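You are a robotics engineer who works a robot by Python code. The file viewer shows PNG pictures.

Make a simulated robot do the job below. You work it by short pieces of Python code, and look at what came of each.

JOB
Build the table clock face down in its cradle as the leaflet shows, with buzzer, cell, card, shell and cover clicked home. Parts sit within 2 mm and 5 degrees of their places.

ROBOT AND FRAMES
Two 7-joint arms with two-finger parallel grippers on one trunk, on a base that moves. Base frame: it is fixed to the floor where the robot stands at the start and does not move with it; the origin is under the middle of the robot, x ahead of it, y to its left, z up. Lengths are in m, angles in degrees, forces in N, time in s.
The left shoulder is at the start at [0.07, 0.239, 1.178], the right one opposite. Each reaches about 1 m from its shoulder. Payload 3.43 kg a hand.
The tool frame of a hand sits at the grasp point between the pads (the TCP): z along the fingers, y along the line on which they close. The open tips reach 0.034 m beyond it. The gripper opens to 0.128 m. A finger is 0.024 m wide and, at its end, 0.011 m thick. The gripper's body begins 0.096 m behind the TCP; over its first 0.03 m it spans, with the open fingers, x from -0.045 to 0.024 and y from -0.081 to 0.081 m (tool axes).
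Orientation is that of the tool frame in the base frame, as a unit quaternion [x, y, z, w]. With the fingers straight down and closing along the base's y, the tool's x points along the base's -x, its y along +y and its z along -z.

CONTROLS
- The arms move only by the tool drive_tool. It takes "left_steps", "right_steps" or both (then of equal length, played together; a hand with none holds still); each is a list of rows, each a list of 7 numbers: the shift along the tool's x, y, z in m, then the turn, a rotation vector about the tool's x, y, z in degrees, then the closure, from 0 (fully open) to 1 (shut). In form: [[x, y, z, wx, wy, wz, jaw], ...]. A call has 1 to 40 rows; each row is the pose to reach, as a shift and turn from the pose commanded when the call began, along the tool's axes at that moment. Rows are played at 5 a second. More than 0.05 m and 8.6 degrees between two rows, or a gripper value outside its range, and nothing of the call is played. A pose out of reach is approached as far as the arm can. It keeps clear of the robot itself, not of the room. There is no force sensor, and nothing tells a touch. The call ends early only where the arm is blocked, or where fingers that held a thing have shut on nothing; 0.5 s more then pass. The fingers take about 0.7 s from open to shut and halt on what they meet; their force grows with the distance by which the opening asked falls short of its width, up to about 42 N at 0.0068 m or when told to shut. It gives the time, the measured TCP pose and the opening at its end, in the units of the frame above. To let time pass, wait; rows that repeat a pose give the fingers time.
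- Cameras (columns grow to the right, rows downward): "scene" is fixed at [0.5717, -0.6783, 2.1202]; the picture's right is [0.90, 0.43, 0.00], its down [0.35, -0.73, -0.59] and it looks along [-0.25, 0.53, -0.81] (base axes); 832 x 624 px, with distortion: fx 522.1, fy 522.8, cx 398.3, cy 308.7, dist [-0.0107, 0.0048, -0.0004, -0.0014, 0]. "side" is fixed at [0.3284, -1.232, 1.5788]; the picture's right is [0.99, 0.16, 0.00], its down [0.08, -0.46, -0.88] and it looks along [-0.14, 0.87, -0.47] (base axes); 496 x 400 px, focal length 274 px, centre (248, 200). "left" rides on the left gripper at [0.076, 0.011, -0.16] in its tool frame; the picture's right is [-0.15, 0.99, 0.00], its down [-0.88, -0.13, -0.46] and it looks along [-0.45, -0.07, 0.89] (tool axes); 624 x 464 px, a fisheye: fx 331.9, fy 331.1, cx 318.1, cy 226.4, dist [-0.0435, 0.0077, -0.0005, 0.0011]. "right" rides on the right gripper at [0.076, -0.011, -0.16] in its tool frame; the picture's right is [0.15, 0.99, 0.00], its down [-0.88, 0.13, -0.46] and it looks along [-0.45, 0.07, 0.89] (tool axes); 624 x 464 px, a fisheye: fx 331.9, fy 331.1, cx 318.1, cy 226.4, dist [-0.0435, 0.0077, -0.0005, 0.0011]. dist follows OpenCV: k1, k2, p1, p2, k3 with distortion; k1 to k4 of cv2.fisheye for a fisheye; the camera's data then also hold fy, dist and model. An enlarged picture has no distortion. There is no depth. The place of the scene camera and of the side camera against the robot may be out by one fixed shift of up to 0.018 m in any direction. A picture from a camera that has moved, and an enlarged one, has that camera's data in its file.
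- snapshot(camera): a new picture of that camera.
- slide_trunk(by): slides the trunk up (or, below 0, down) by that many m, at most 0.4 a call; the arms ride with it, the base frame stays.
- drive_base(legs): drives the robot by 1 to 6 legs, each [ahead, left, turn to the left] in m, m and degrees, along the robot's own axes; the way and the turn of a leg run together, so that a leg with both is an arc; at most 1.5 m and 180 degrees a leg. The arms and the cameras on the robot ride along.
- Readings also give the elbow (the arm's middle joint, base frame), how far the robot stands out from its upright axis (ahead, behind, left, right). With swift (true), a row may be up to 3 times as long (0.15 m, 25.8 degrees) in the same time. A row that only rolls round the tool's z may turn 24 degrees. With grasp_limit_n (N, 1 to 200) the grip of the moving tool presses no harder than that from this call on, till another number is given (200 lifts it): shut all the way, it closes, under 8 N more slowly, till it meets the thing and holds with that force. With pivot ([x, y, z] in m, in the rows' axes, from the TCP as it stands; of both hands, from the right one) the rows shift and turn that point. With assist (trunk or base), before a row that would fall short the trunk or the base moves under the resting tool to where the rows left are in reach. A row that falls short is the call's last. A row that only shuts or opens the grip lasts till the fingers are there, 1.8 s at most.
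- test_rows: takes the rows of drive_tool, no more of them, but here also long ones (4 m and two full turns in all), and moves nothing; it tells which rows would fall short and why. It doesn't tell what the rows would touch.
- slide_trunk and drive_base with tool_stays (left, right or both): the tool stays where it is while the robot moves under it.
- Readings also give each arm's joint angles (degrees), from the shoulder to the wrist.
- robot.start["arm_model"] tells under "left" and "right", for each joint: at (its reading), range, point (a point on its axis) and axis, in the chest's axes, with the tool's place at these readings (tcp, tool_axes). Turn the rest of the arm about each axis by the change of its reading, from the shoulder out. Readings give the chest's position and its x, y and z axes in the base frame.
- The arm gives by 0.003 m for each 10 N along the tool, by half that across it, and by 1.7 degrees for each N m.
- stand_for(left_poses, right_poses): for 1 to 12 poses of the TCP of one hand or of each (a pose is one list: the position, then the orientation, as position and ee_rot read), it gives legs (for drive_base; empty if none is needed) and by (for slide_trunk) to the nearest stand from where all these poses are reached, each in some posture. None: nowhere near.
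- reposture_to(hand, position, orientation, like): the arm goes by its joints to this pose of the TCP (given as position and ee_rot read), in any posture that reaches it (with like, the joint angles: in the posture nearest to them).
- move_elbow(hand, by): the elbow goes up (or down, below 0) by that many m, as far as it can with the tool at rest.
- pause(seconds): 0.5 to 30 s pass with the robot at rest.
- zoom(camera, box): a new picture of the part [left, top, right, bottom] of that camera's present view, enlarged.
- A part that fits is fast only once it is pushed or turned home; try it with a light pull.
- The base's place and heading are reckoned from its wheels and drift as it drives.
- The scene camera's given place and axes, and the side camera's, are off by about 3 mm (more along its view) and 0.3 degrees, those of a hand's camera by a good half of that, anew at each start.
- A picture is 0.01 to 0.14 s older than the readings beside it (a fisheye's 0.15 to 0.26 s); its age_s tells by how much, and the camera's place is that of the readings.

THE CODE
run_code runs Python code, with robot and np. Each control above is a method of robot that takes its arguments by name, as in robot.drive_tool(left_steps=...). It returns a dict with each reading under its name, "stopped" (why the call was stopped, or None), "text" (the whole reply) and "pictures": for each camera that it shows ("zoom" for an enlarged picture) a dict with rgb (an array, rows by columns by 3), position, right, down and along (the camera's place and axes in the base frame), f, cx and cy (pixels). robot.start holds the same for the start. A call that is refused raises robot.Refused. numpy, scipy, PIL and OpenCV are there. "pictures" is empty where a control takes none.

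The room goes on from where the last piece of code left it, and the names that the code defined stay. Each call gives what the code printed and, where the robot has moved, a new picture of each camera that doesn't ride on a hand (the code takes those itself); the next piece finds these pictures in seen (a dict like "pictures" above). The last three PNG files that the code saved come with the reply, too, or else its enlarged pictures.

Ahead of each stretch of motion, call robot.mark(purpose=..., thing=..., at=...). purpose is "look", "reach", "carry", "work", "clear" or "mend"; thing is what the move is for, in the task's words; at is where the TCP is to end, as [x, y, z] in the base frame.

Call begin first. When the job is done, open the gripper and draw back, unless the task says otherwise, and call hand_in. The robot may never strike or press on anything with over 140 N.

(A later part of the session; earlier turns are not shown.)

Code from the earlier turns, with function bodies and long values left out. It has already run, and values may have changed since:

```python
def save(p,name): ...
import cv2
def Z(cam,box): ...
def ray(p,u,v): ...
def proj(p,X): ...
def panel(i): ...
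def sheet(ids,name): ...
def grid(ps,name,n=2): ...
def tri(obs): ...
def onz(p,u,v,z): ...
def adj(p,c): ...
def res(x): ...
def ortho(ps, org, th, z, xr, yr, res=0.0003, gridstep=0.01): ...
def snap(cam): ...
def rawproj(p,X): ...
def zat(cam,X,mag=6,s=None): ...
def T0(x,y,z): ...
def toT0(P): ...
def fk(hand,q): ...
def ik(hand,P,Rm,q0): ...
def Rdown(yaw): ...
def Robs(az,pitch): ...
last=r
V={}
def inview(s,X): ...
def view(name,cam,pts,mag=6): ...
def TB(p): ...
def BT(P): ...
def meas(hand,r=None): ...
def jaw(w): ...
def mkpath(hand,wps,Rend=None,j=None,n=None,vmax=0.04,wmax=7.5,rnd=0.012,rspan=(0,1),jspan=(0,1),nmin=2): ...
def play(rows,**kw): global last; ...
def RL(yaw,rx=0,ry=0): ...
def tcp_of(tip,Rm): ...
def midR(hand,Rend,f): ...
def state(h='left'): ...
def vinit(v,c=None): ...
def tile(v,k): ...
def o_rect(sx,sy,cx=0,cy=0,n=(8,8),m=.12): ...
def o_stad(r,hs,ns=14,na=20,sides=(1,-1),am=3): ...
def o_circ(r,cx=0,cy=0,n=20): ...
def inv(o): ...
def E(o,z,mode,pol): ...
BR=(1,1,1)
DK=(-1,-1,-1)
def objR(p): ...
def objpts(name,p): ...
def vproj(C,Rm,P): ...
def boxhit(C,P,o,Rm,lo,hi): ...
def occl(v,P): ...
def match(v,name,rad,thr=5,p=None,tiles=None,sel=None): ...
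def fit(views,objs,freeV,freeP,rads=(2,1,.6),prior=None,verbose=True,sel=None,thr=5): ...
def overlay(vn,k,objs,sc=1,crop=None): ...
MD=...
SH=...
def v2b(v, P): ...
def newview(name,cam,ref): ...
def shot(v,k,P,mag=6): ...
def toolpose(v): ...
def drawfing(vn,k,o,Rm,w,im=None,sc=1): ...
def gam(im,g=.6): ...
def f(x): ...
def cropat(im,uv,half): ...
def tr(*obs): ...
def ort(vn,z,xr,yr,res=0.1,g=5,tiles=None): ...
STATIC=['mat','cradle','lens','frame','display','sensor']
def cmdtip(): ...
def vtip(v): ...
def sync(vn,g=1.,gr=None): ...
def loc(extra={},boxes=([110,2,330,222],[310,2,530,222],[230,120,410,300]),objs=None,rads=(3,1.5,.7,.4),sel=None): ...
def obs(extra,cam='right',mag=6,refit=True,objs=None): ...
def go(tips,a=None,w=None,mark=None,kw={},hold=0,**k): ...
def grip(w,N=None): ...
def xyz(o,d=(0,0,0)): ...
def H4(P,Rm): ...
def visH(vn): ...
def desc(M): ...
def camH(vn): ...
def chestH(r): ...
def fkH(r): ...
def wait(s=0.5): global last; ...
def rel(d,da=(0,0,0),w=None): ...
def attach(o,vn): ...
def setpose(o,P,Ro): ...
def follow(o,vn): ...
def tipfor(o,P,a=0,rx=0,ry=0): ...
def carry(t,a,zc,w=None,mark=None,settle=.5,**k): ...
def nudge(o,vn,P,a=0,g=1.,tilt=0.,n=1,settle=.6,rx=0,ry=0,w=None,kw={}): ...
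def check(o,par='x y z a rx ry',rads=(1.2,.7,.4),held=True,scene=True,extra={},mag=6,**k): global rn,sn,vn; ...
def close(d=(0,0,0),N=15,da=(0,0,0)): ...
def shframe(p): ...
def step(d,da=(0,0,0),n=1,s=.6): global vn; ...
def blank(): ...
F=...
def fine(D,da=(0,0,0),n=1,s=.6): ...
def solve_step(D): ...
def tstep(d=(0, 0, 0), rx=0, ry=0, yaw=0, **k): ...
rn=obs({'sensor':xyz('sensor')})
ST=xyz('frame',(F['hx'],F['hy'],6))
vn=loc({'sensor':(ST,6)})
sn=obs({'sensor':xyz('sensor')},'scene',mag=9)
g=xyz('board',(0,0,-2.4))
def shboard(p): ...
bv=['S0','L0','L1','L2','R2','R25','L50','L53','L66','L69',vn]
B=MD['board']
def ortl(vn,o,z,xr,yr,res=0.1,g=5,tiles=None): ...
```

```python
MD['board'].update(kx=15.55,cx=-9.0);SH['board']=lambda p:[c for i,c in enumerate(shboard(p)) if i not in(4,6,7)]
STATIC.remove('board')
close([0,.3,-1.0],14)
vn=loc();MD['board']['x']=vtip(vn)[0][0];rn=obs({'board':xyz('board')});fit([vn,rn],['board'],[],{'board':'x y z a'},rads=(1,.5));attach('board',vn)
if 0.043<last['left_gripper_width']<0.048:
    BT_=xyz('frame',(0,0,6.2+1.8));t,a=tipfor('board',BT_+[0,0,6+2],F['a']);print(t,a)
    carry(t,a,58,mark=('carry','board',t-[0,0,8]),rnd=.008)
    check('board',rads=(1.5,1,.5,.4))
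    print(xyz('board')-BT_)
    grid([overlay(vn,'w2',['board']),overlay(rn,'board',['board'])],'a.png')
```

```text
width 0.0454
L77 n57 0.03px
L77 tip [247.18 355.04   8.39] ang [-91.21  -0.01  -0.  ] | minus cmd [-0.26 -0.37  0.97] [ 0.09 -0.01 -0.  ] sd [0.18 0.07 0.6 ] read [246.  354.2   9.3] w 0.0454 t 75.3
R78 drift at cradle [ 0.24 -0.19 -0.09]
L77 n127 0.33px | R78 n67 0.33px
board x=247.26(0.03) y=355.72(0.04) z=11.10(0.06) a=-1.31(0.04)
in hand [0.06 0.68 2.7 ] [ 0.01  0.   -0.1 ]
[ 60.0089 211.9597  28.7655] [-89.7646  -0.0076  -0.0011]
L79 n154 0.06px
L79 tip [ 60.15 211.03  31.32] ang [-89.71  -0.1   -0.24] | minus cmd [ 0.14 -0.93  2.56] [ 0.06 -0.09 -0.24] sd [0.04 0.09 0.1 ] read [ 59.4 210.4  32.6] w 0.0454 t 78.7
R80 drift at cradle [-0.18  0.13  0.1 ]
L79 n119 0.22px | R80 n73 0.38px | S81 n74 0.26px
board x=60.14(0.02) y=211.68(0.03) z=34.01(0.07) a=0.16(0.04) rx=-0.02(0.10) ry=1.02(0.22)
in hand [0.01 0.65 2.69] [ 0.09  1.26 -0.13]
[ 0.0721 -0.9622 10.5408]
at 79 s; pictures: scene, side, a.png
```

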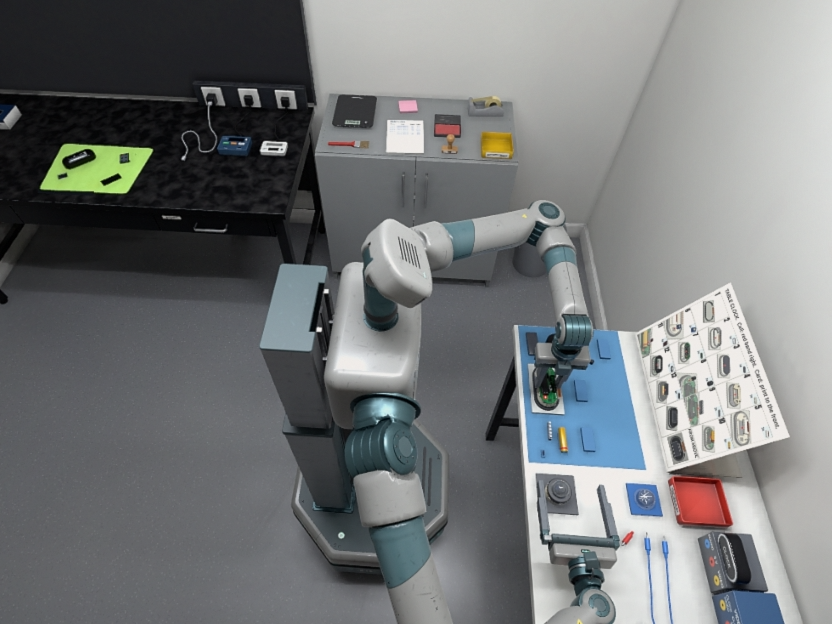

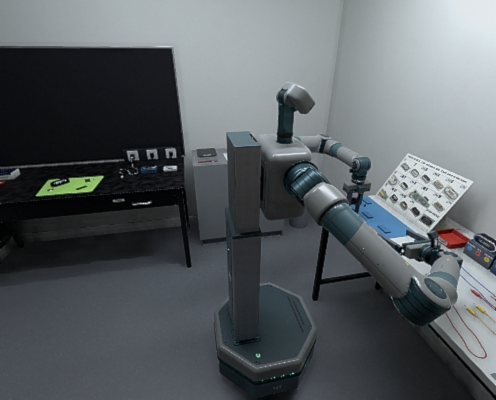

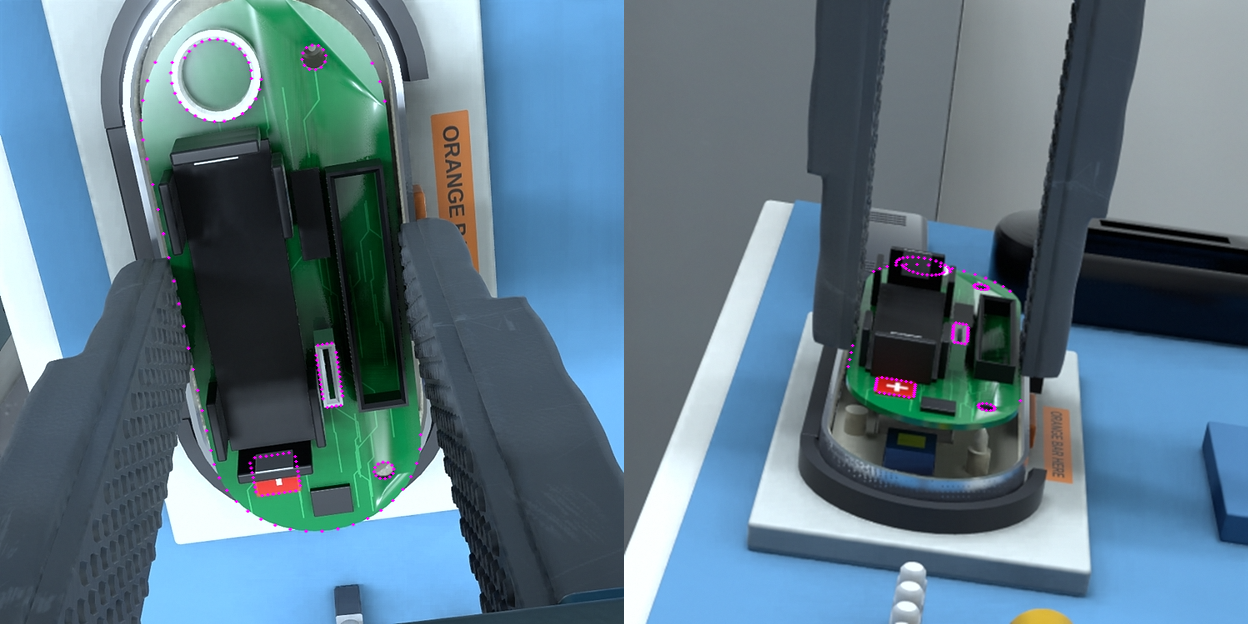

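```python
play(dict(left=[rel([0,.9,-1.5],(0,0,-.5)),rel([0,.9,-3.5],(0,0,-.9)),rel([0,.9,-6],(0,0,-.9)),rel([0,.9,-8],(0,0,-.9)),rel([0,.9,-9.3],(0,0,-.9))]));wait(.5)
check('board',rads=(1.5,1,.5,.4));print(xyz('board')-BT_)
grid([V[vn]['tiles']['w2'],V[rn]['tiles']['board']],'a.png')
```

```text
L82 n162 0.07px
L82 tip [ 60.4  212.97  21.02] ang [-89.77   0.01  -0.91] | minus cmd [0.39 0.11 1.56] [-0.    0.01 -0.01] sd [0.04 0.08 0.09] read [ 59.9 212.   22.1] w 0.0454 t 80.4
R83 drift at cradle [ 0.21 -0.1   0.09]
L82 n111 0.24px | R83 n71 0.35px | S84 n71 0.25px
board x=60.37(0.03) y=213.61(0.03) z=23.72(0.06) a=0.11(0.04) rx=0.00(0.08) ry=0.23(0.22)
in hand [0.02 0.64 2.7 ] [-0.    1.14 -0.12]
[0.3076 0.9661 0.2473]
at 80 s; pictures: scene, side, a.png
```

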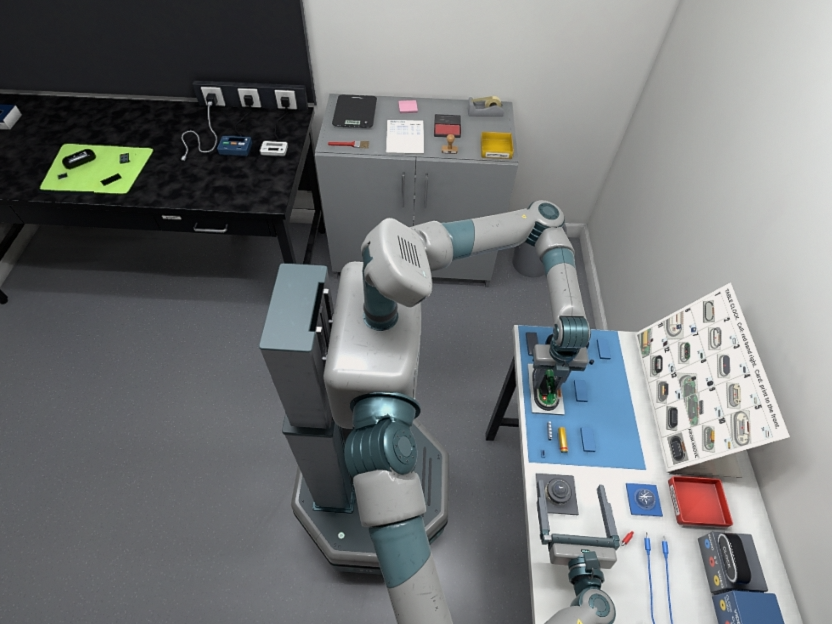

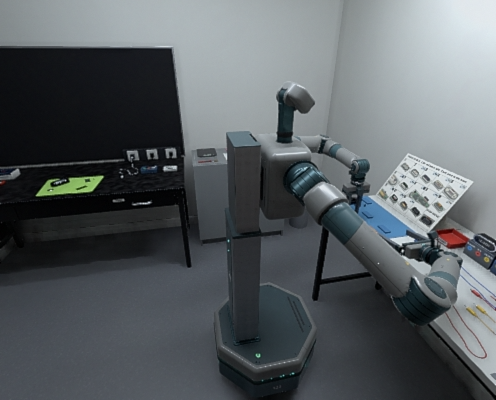

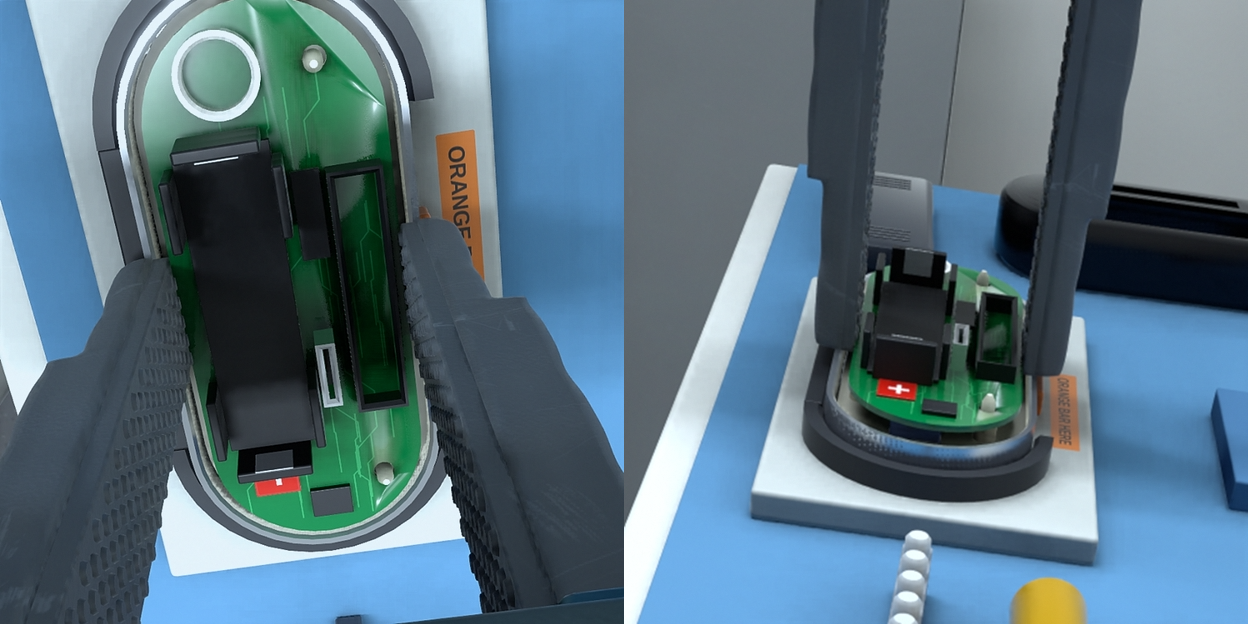

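```python
step([-.1,-1.3,0],n=1);follow('board',vn);print(xyz('board'),xyz('ring'))
MD['buzzer']=dict(x=203,y=305,z=11,a=0,r=6,d=1.2)
SH['buzzer']=lambda p:[E(o_circ(p['r'],n=28),-.15,'w',DK),E(o_circ(p['d'],n=10),0,'a',BR)]
fit(['S0','L0','L1','L2','R3','R25','L50','L53','L66','L69','L74'],['buzzer'],[],{'buzzer':'x y z r d'},rads=(2.5,1.5,1,.5,.3))
grid([overlay('L66','w4',['buzzer'],2)[:300,500:1000],overlay('R70','sensor',['buzzer'],3)[550:850,250:750]],'a.png')
```

```text
L85 n162 0.07px
L85 tip [ 60.46 212.42  21.01] ang [-89.77   0.01  -0.92] | minus cmd [0.55 0.86 1.54] [-0.01  0.02 -0.02] sd [0.04 0.08 0.09] read [ 60.  211.4  22.1] w 0.0454 t 81.3
asked [-0.1 -1.3  0. ] got [ 0.06 -0.55 -0.01] [-0.01  0.01 -0.01]
[ 60.4286 213.0561  23.7046] [ 59.8012 212.4802  19.998 ]
S0 n24 0.21px | L0 n24 0.30px | L1 n23 0.14px | L2 n24 0.11px | R3 n24 0.45px | R25 n19 0.24px | L50 n24 0.15px | L53 n24 0.15px | L66 n24 0.25px | L69 n24 0.15px | L74 n16 0.36px
buzzer x=203.46(0.02) y=306.47(0.02) z=11.61(0.05) r=5.90(0.03) d=1.14(0.03)
at 81 s; pictures: scene, side, a.png
```

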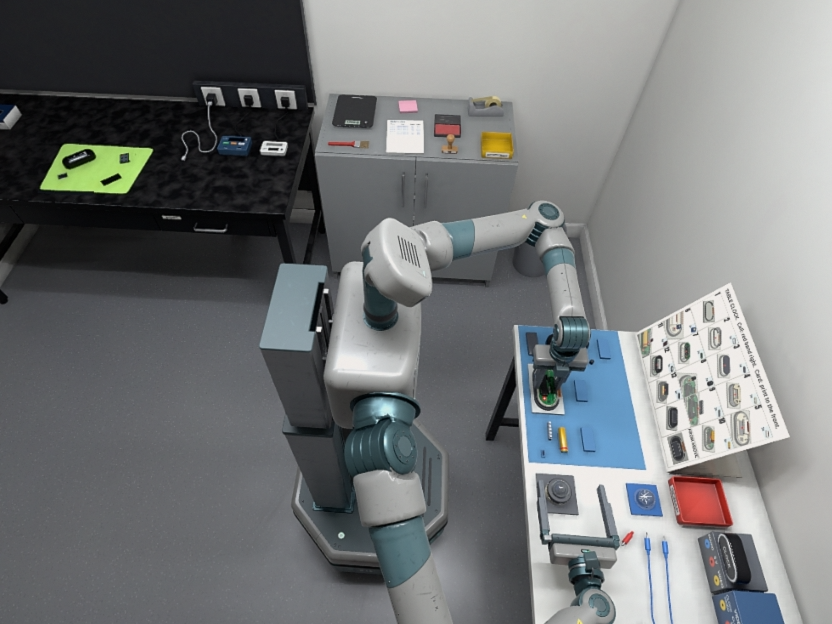

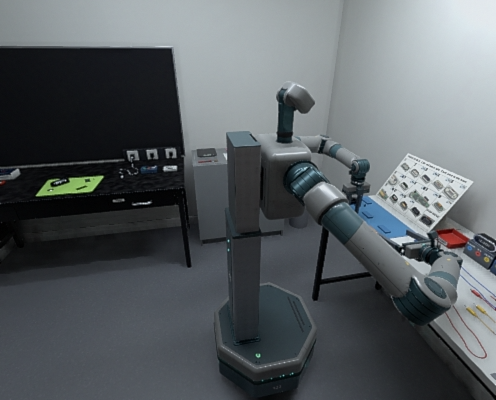

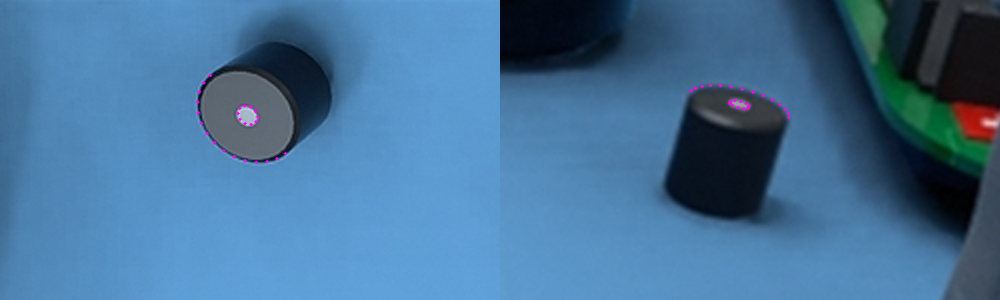

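```python
robot.mark(purpose='clear',thing='board',at=TB([60,212,90]).tolist())
sync(vn,.5,0);grip(54)
g=xyz('buzzer',(0,3.7,-5.2));print(g)
carry(g,[-90,0,0],62,w=24,mark=('reach','buzzer'),rnd=.008,jspan=(.35,.8))
check('board',held=False,rads=(1,.5,.4))
grid([V[vn]['tiles']['w2'],gam(ort(sn,23.5,(25,95),(142,282),.15,10),.8)],'a.png')
```

```text
width 0.0539
[203.4557 310.174    6.4107]
L86 n134 0.09px
L86 tip [203.65 309.64   5.67] ang [-89.99   0.     0.13] | minus cmd [ 0.19 -0.53 -0.74] [0.01 0.   0.13] sd [0.11 0.06 0.12] read [202.5 309.7   6.6] w 0.0236 t 85.2
R87 drift at cradle [-0.17 -0.18 -0.03]
L86 n32 0.34px | R87 n88 0.31px | S88 n117 0.23px
board x=59.57(0.03) y=212.83(0.07) z=23.48(0.05) a=0.15(0.06) rx=0.02(0.07) ry=0.97(0.26)
at 85 s; pictures: scene, side, a.png
```

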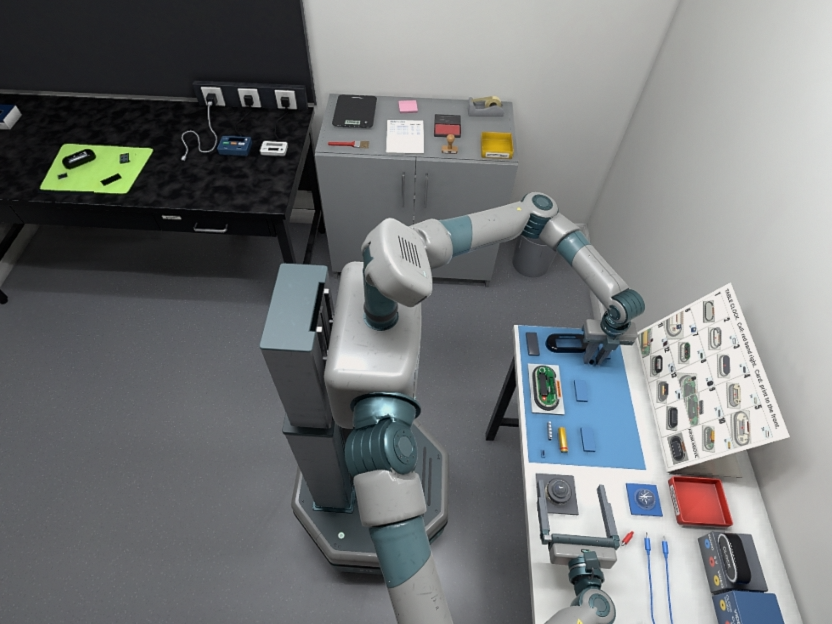

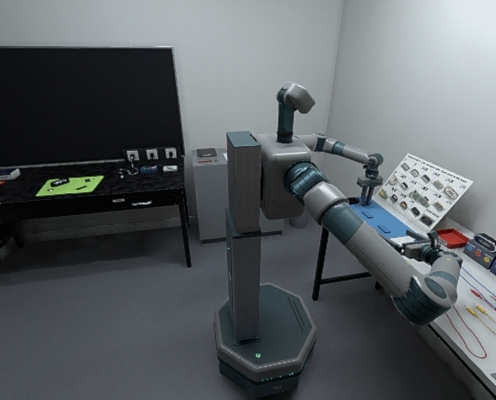

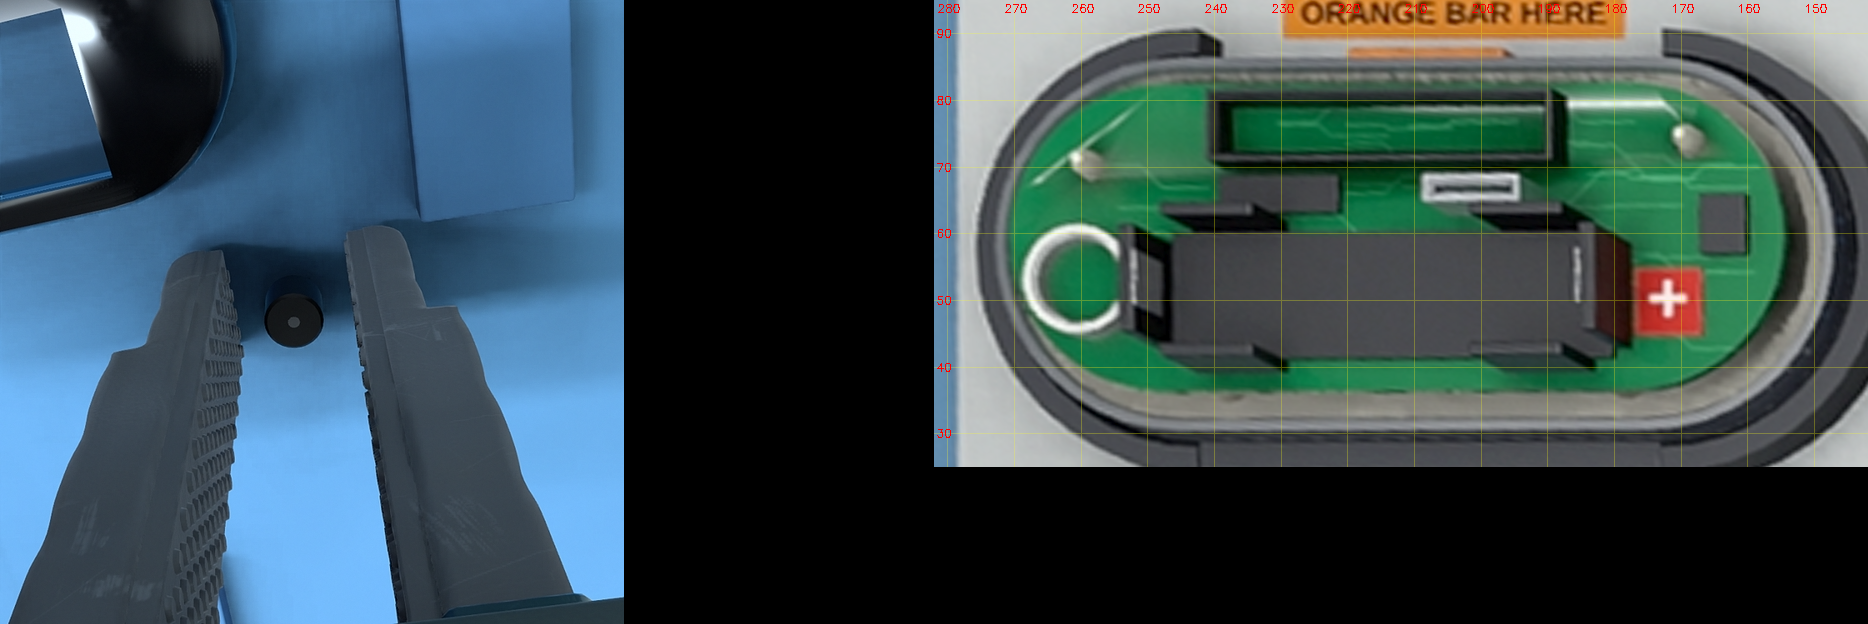

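```python
close([-.2,.6,.9],30)
vn=loc({'buzzer':(xyz('buzzer'),8)});rn=obs({'buzzer':xyz('buzzer')})
fit([vn,rn],['buzzer'],[],{'buzzer':'x y z'},rads=(1,.5));attach('buzzer',vn)
if 0.009<last['left_gripper_width']<0.0135:
    B.update(rx=0,ry=0)
    ZT=xyz('board',(B['bx'],B['by'],11.6));t,a=tipfor('buzzer',ZT+[0,0,2.85+2.0]);a[0]=-90;print(t,a)
    carry(t,a,62,mark=('carry','buzzer',t-[0,0,5]),rnd=.008)
    check('buzzer',par='x y z',extra={'buzzer':(ZT,8)},mag=7)
    fit([vn,rn,sn],['board'],[],{'board':'x y z a rx ry'},rads=(.8,.4))
    ZT=xyz('board',(B['bx'],B['by'],0))+[0,0,11.6];print(xyz('buzzer',(0,0,-11.6))-ZT+[0,0,11.6])
    grid([overlay(vn,'buzzer',['buzzer','board']),overlay(rn,'buzzer',['buzzer','board'])],'a.png')
```

```text
width 0.0105
L89 n128 0.09px
L89 tip [203.35 310.31   6.19] ang [-90.01   0.06  -0.15] | minus cmd [ 0.1  -0.46 -1.12] [-0.01  0.06 -0.15] sd [0.11 0.06 0.12] read [202.3 310.3   7. ] w 0.0105 t 86.6
R90 drift at cradle [ 0.1   0.24 -0.2 ]
L89 n17 0.44px | R90 n2 0.10px
buzzer x=203.26(0.04) y=306.28(0.10) z=11.32(0.22)
in hand [-0.08 -4.02  5.13] [-0.06  0.15  0.01]
[ 52.5656 262.8152  34.8001] [-90.       0.0581  -0.1493]
L91 n163 0.06px
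L91 tip [ 51.67 262.4   34.05] ang [-89.99   0.15  -0.13] | minus cmd [-0.89 -0.42 -0.75] [0.01 0.09 0.02] sd [0.03 0.06 0.11] read [ 51.6 262.7  35.4] w 0.0105 t 89.6
R92 drift at cradle [-0.04 -0.26  0.36]
L91 n13 0.47px | R92 n4 0.33px
buzzer x=51.58(0.05) y=258.27(0.07) z=39.12(0.14)
in hand [-0.09 -4.11  5.09] [-0.06  0.15  0.01]
L91 n11 0.17px | R92 n86 0.31px | S93 n73 0.27px
board x=59.53(0.04) y=212.90(0.07) z=23.41(0.05) a=0.19(0.06) rx=-0.01(0.10) ry=0.79(0.28)
[-0.8226 -0.562   4.0252]
at 90 s; pictures: scene, side, a.png
```

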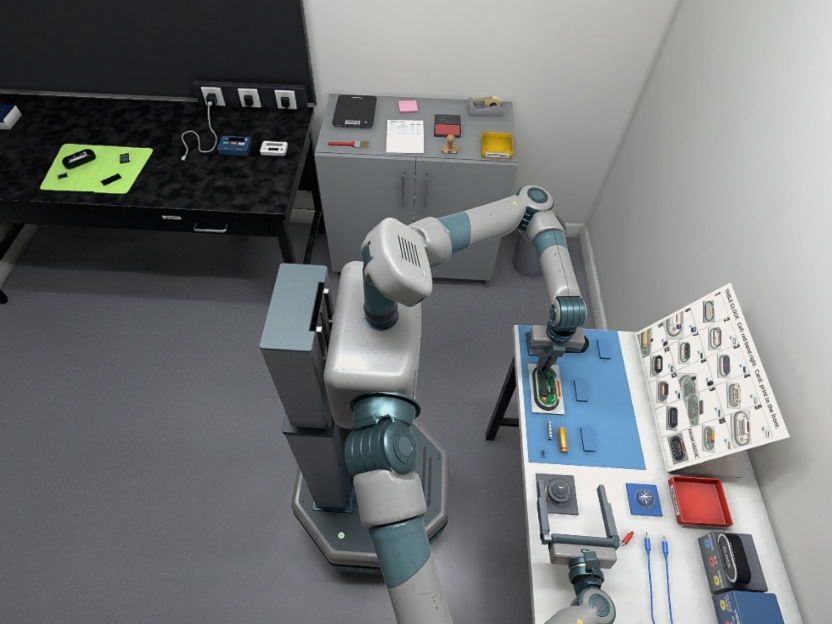

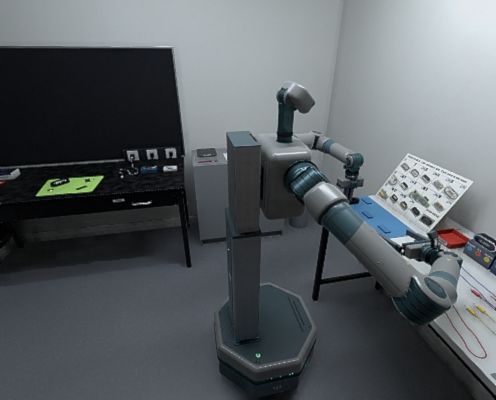

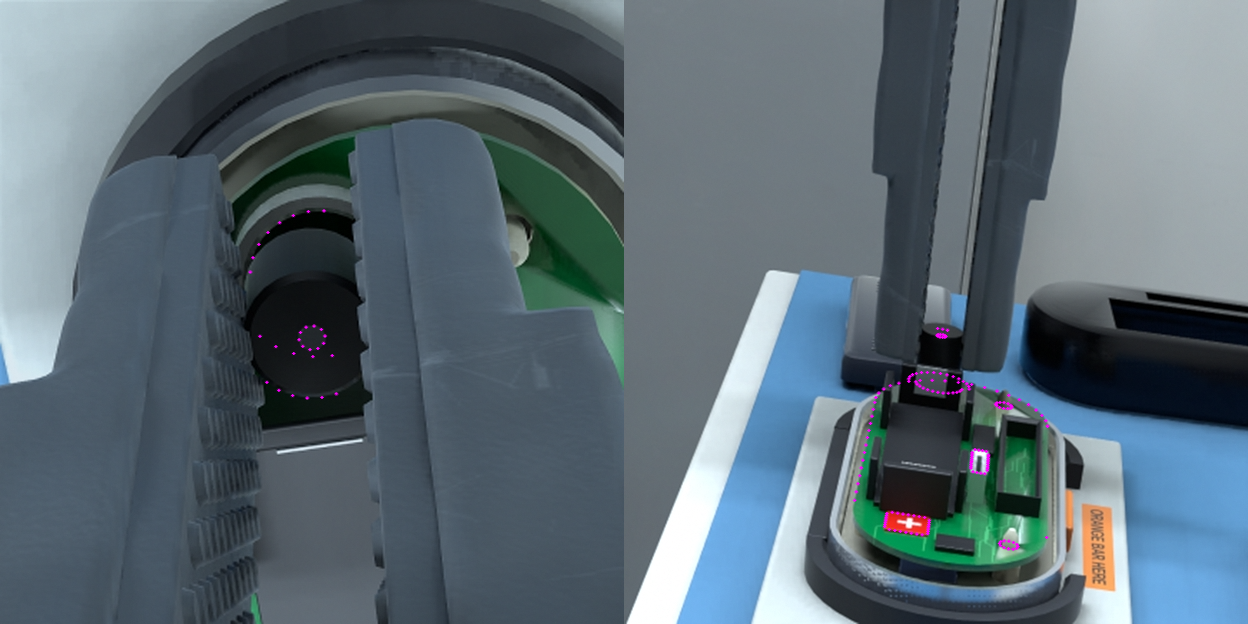

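```python
B.update(rx=0,ry=0,z=23.48);ZT=xyz('board',(B['bx'],B['by'],11.5))
step([.95,.2,-.9]);follow('buzzer',vn);print(xyz('buzzer')-ZT)
shot(V[vn],'buzzer',ZT,12);grid([gam(V[vn]['tiles']['buzzer']['rgb'],.6)],'a.png',1)
```

```text
L94 n151 0.06px
L94 tip [ 53.31 261.9   33.04] ang [-90.     0.12  -0.15] | minus cmd [-0.2  -1.11 -0.86] [ 0.    0.06 -0.01] sd [0.04 0.07 0.11] read [ 53.7 261.8  33. ] w 0.0105 t 90.9
asked [ 0.95  0.2  -0.9 ] got [ 1.64 -0.49 -1.  ] [-0.01 -0.03 -0.03]
[ 0.8174 -1.0708  3.141 ]
at 91 s; pictures: scene, side, a.png
```

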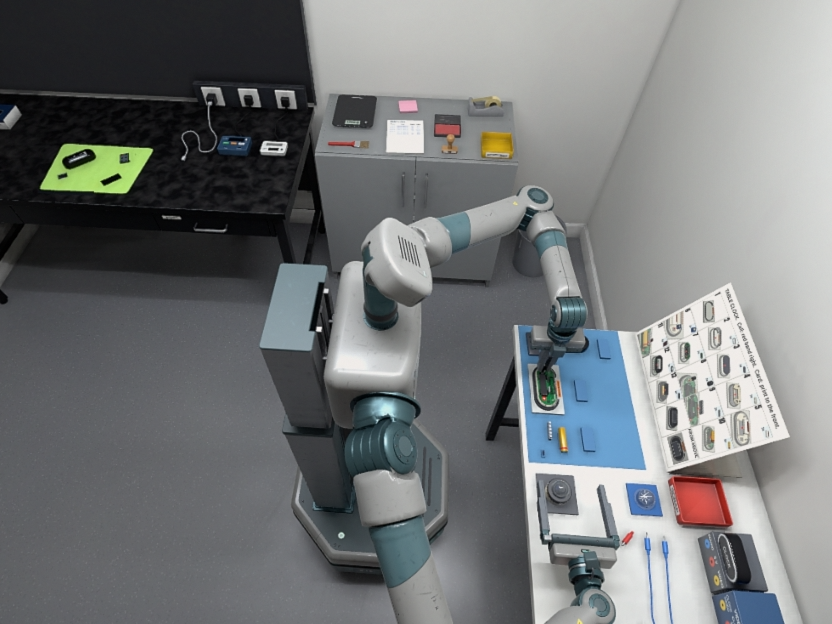

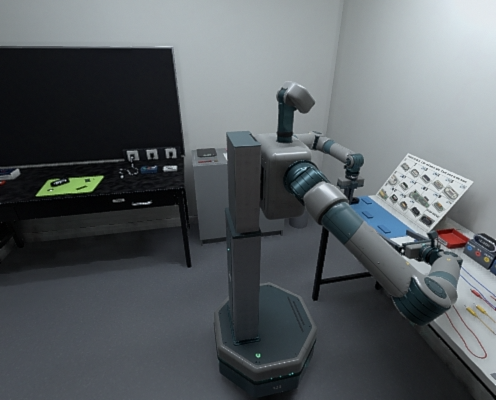

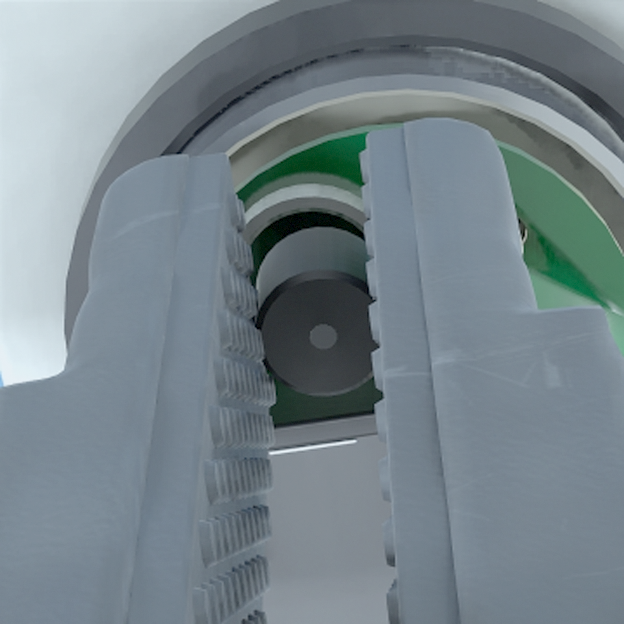

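```python
step([-.75,.85,-.2]);follow('buzzer',vn);print(xyz('buzzer')-ZT);blank()
```

```text
L95 n158 0.06px
L95 tip [ 53.09 263.2   33.3 ] ang [-90.     0.12  -0.16] | minus cmd [ 0.32 -0.67 -0.4 ] [ 0.    0.07 -0.01] sd [0.04 0.07 0.11] read [ 53.6 263.1  33.8] w 0.0105 t 91.9
asked [-0.75  0.85 -0.2 ] got [-0.23  1.3   0.26] [ 0.  0. -0.]
[0.5894 0.2246 3.403 ]
at 92 s; pictures: scene, side, a.png
```

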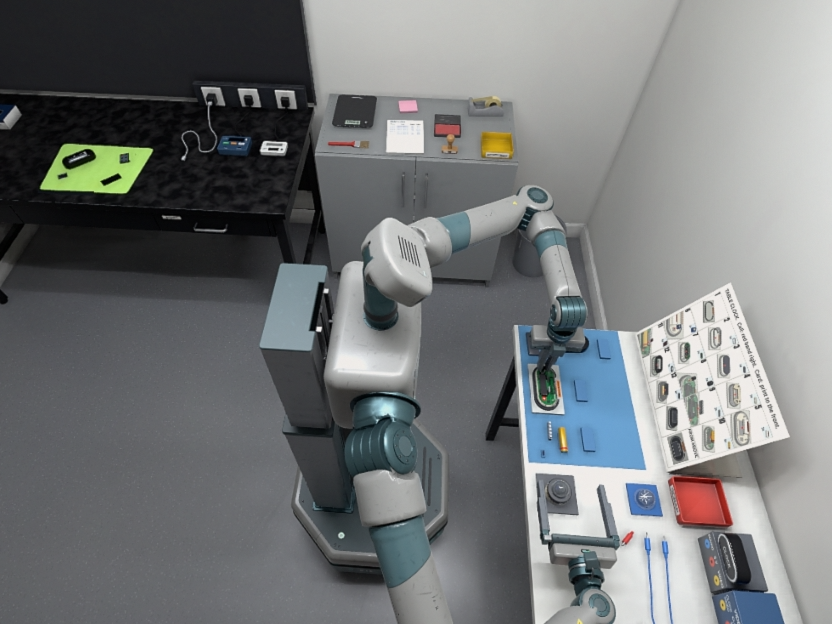

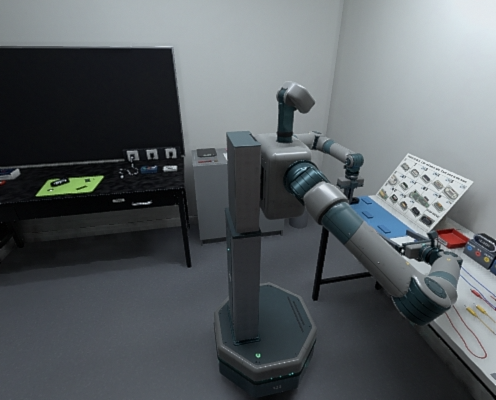

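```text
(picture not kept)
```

```python
def bcheck(o,T,par='x y z',mag=7,**k):
    global rn,sn
    follow(o,vn);p0=xyz(o);shot(V[vn],o,xyz(o),mag);rn=obs({o:xyz('board',(0,0,5))},mag=mag);sn=obs({o:xyz('board')},'scene',mag=mag+2)
    fit([vn,rn,sn],['board'],[],{'board':'x y z a rx ry'},rads=(1.5,.8,.4))
    if par: fit([vn,rn,sn],[o],[],{o:par},rads=(1,.5),**k)
    print('by hand',(p0-T).round(2),'seen',(xyz(o)-T).round(2))
step([-.1,-.3,-2.9],n=2);bcheck('buzzer',ZT)
grid([gam(V[vn]['tiles']['buzzer']['rgb']),V[rn]['tiles']['buzzer']],'a.png')
```

```text
L96 n163 0.05px
L96 tip [ 52.98 262.    31.01] ang [-90.     0.13  -0.15] | minus cmd [ 0.32 -1.57  0.21] [-0.    0.07 -0.  ] sd [0.03 0.07 0.11] read [ 51.9 261.4  32.1] w 0.0105 t 93.2
asked [-0.1 -0.3 -2.9] got [-0.1 -1.2 -2.3] [-0.    0.    0.01]
R97 drift at cradle [-0.1   0.43 -0.27]
L96 n11 0.30px | R97 n83 0.32px | S98 n72 0.21px
board x=59.74(0.03) y=212.83(0.07) z=23.20(0.06) a=-0.10(0.06) rx=-0.68(0.11) ry=-0.00(0.26)
L96 n9 0.22px | R97 n4 0.29px
buzzer x=52.85(0.05) y=257.81(0.08) z=36.03(0.13)
by hand [ 0.49 -0.98  1.1 ] seen [ 0.46 -1.05  1.05]
at 93 s; pictures: scene, side, a.png
```

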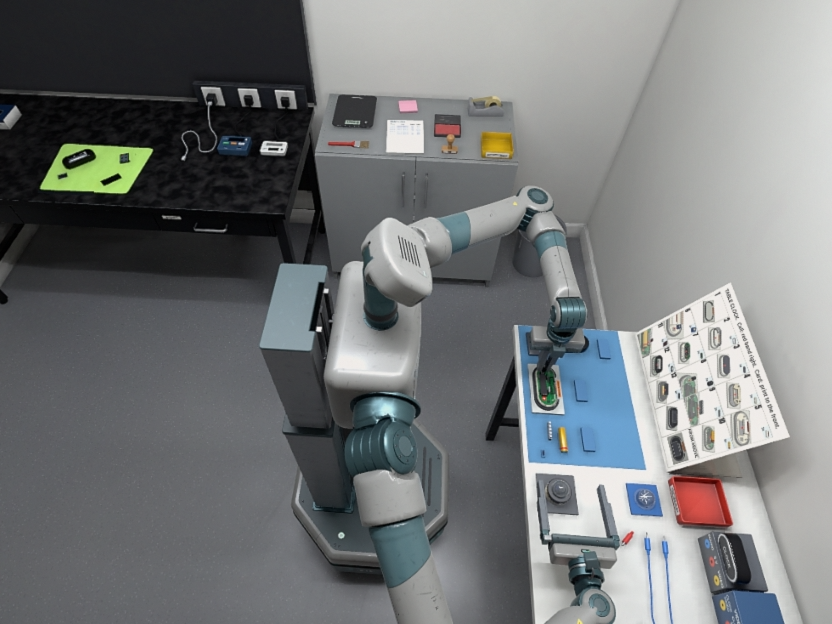

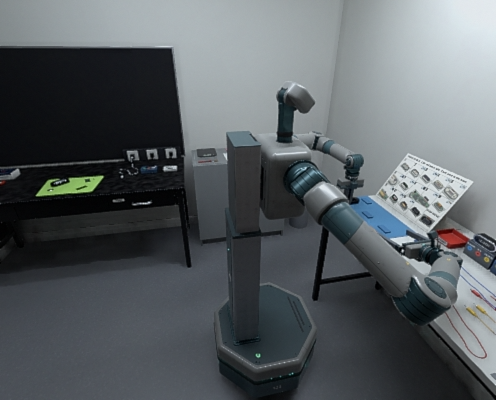

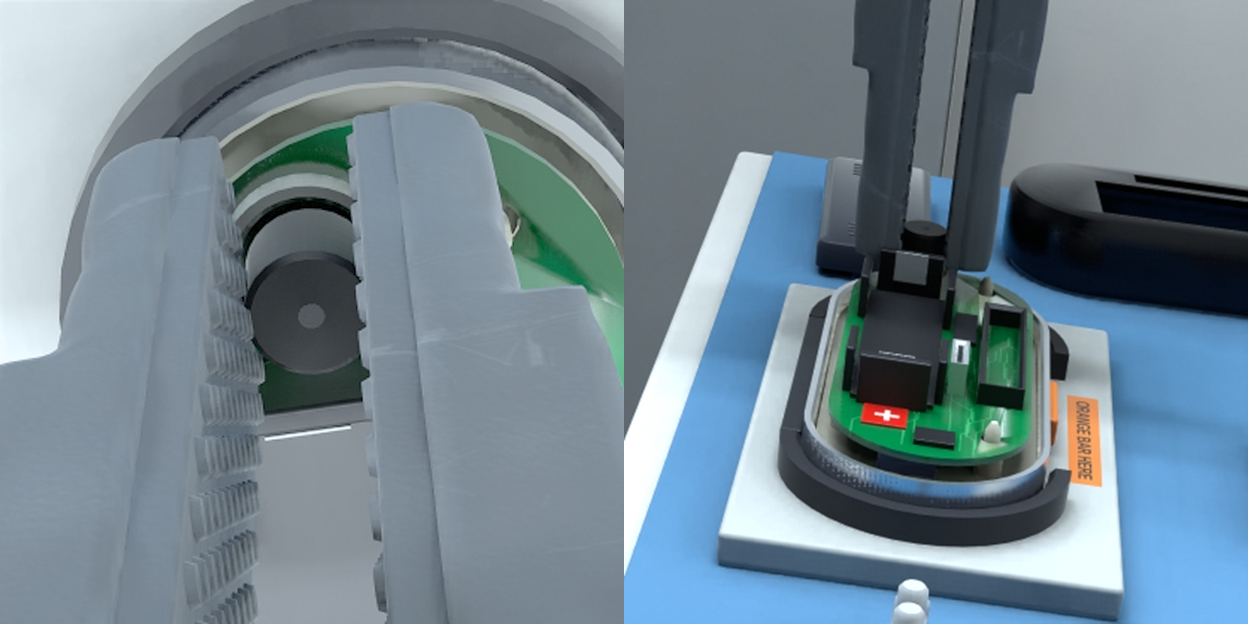

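```python
step([-.2,.85,0]);bcheck('buzzer',ZT);blank()
```

```text
L99 n159 0.05px
L99 tip [ 52.72 263.2   30.25] ang [-90.     0.11  -0.16] | minus cmd [ 0.26 -1.22 -0.55] [-0.    0.05 -0.01] sd [0.03 0.07 0.11] read [ 52.7 263.   30.1] w 0.0105 t 94.4
asked [-0.2   0.85  0.  ] got [-0.26  1.2  -0.76] [-0.   -0.02 -0.01]
R100 drift at cradle [ 0.09 -0.56  0.13]
L99 n8 0.22px | R100 n84 0.37px | S101 n69 0.43px
board x=59.57(0.04) y=213.38(0.06) z=22.96(0.06) a=-0.21(0.07) rx=-0.45(0.12) ry=0.20(0.28)
L99 n13 0.41px | R100 n4 0.32px
buzzer x=52.63(0.05) y=259.05(0.07) z=35.31(0.13)
by hand [0.23 0.22 0.35] seen [0.23 0.2  0.33]
at 94 s; pictures: scene, side, a.png
```

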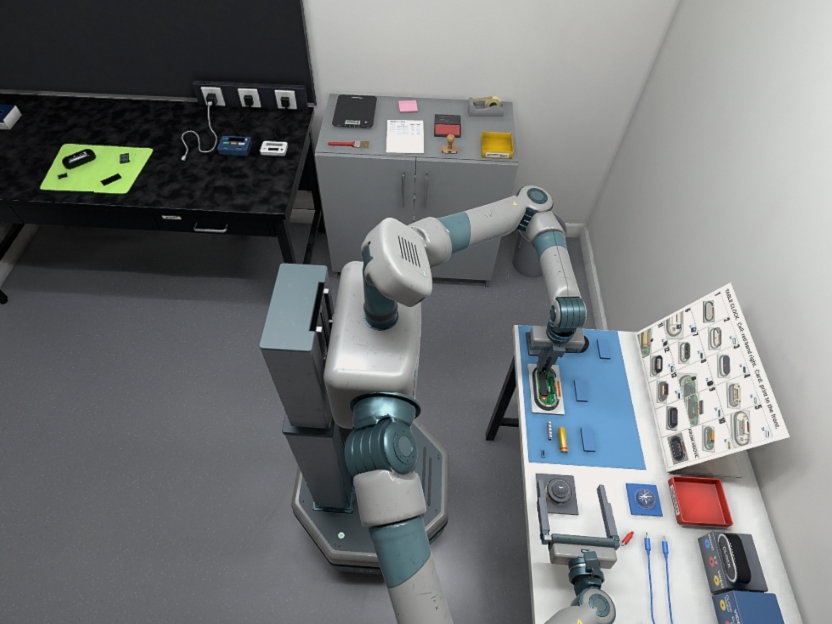

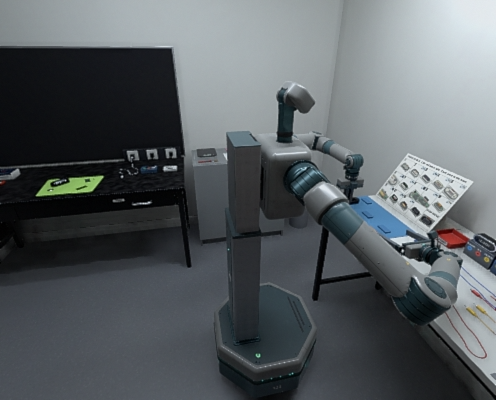

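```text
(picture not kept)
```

```python
def warp_to(vn,k,ref,P,half=160,f=3000):
    # re-render a tile about point P with the reference view's axes (static cameras)
    T=V[vn]['tiles'][k];x=vproj(V[ref]['C'],V[ref]['R'],np.array([P],float))[0][0]
    gx,gy=np.meshgrid(np.arange(-half,half),np.arange(-half,half))
    return cv2.remap(T['rgb'],((x[0]+gx/f)*T['f']+T['cx']-.5).astype(np.float32),((x[1]+gy/f)*T['f']+T['cy']-.5).astype(np.float32),cv2.INTER_CUBIC)
def shift(a,ka,b,kb,P,r=4):
    zz=vproj(V[a]['C'],V[a]['R'],np.array([P],float))[1][0];f=zz*10
    A=warp_to(a,ka,a,P,int(r*10),f).astype(np.float32);Bm=warp_to(b,kb,a,P,int(r*10)+35,f).astype(np.float32)
    m=cv2.matchTemplate(Bm,A,cv2.TM_CCOEFF_NORMED);m=cv2.resize(m,None,fx=5,fy=5,interpolation=cv2.INTER_CUBIC);j,i=np.unravel_index(m.argmax(),m.shape)
    return np.array([((i-2)/5-35)/10,((j-2)/5-35)/10,m.max()]).round(2)
FP=dict(label=(98,190,8),cradle=(18,137,6),plus=(49.7,171.8,23.5),slot=(64.8,197.8,30.8),lcontact=(50.5,246,33),rpin=(74,168.8,26),ringR=(60,149.6,20),chip=(62,165,24))
def flow(a,b,c,d):
    ks=[[k for k in V[x]['tiles'] if k!='w'][0] for x in(a,b,c,d)]
    for n,P in FP.items(): print(n,'right',shift(a,ks[0],b,ks[1],P),'scene',shift(c,ks[2],d,ks[3],P))
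flow('R92',rn,'S93',sn)
grid([warp_to(a,'buzzer','R92',(58,215,24),380,4400) for a in('R92',rn)],'a.png')
```

```text
label right [-0.04  0.12  1.  ] scene [0.24 0.   0.98]
cradle right [3.54 3.36 0.65] scene [ 0.36 -0.54  0.81]
plus right [-0.38  0.14  1.  ] scene [-0.28 -0.32  0.99]
slot right [-0.18  0.26  0.99] scene [-0.06 -0.16  0.99]
lcontact right [0.34 0.26 0.97] scene [ 0.36 -0.26  0.97]
rpin right [-0.26  0.24  0.97] scene [-0.02 -0.06  0.96]
ringR right [-0.28  0.06  0.99] scene [-0.42 -0.14  0.99]
chip right [-0.46  0.16  0.99] scene [-0.28 -0.26  0.99]
at 94 s; pictures: a.png
```

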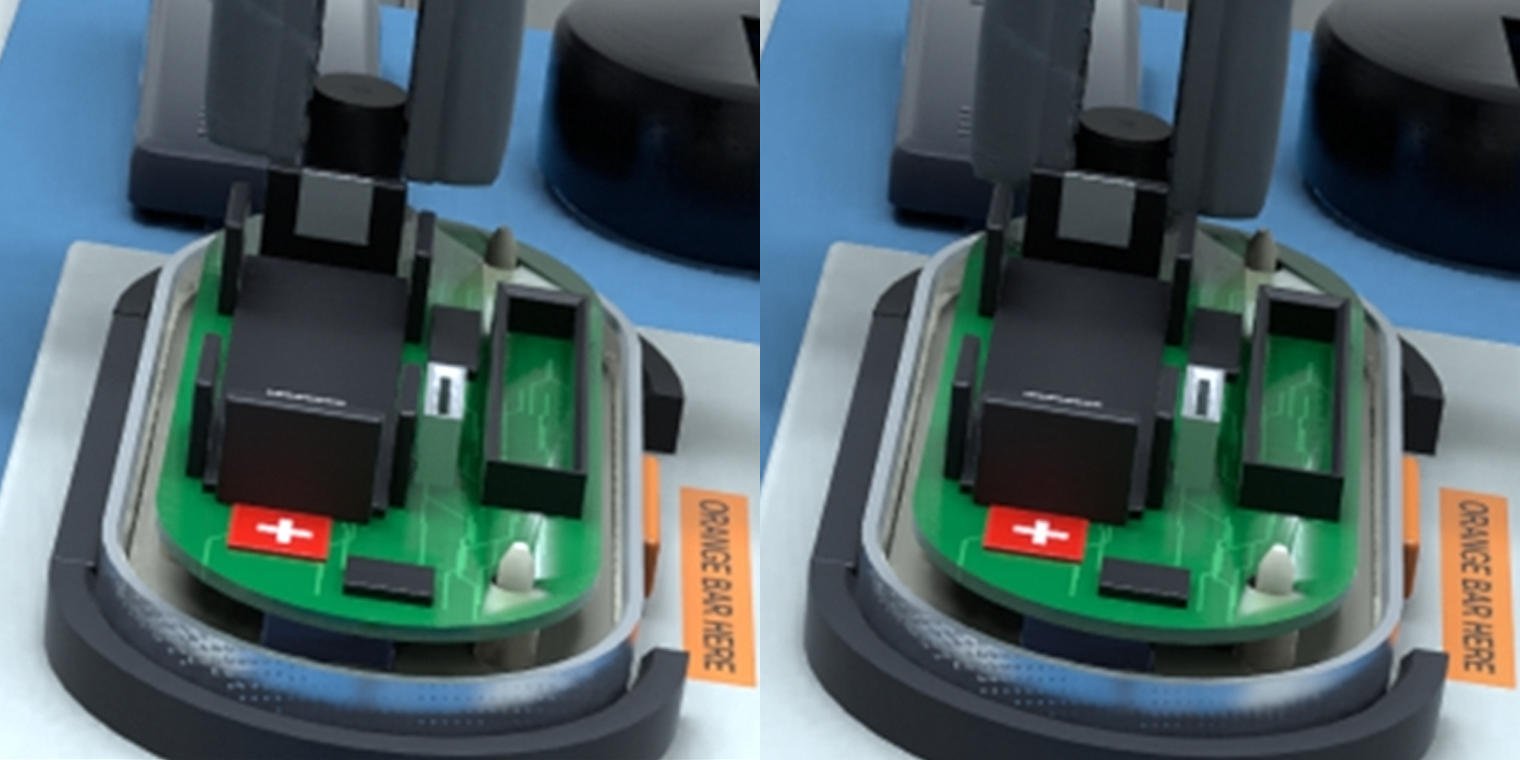

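```python
robot.mark(purpose='work',thing='buzzer',at=tcp_of([52.7,263,29],RL(-90)).tolist())
step([0,0,-3.5],n=3);bcheck('buzzer',ZT);FP.pop('cradle');flow('R92',rn,'S93',sn)
print('buzzer above board',objR(B).T@(xyz('buzzer')-xyz('board')))
grid([gam(V[vn]['tiles']['buzzer']['rgb']),V[rn]['tiles']['buzzer']],'a.png')
```

```text
L102 n160 0.05px
L102 tip [ 52.68 263.16  28.3 ] ang [-90.01   0.01  -0.24] | minus cmd [ 0.21 -1.26  1.  ] [-0.01 -0.04 -0.09] sd [0.03 0.07 0.11] read [ 52.7 262.   29.6] w 0.0105 t 95.7
asked [ 0.   0.  -3.5] got [-0.04 -0.04 -1.94] [-0.   -0.1  -0.08]
R103 drift at cradle [ 0.01  0.7  -0.11]
L102 n6 0.55px | R103 n83 0.38px | S104 n70 0.41px
board x=59.53(0.04) y=213.83(0.06) z=23.45(0.05) a=-0.28(0.08) rx=-0.92(0.10) ry=0.05(0.26)
L102 n10 0.39px | R103 n4 0.26px
buzzer x=52.58(0.05) y=259.02(0.07) z=33.32(0.13)
by hand [ 0.18  0.19 -1.59] seen [ 0.18  0.16 -1.66]
label right [-0.06 -0.06  0.99] scene [0.24 0.02 0.99]
plus right [-0.26 -0.96  1.  ] scene [-0.24 -1.06  0.99]
slot right [-0.16 -0.62  0.99] scene [-0.06 -0.84  0.99]
lcontact right [ 0.24 -0.18  0.98] scene [ 0.16 -0.76  0.97]
rpin right [-0.24 -0.84  0.95] scene [-0.02 -0.82  0.97]
ringR right [-0.16 -0.36  0.98] scene [-0.72 -0.66  0.95]
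chip right [-0.34 -1.06  0.99] scene [-0.24 -1.04  0.99]
buzzer above board [-7.1893 44.9834 10.5817]
at 96 s; pictures: scene, side, a.png
```

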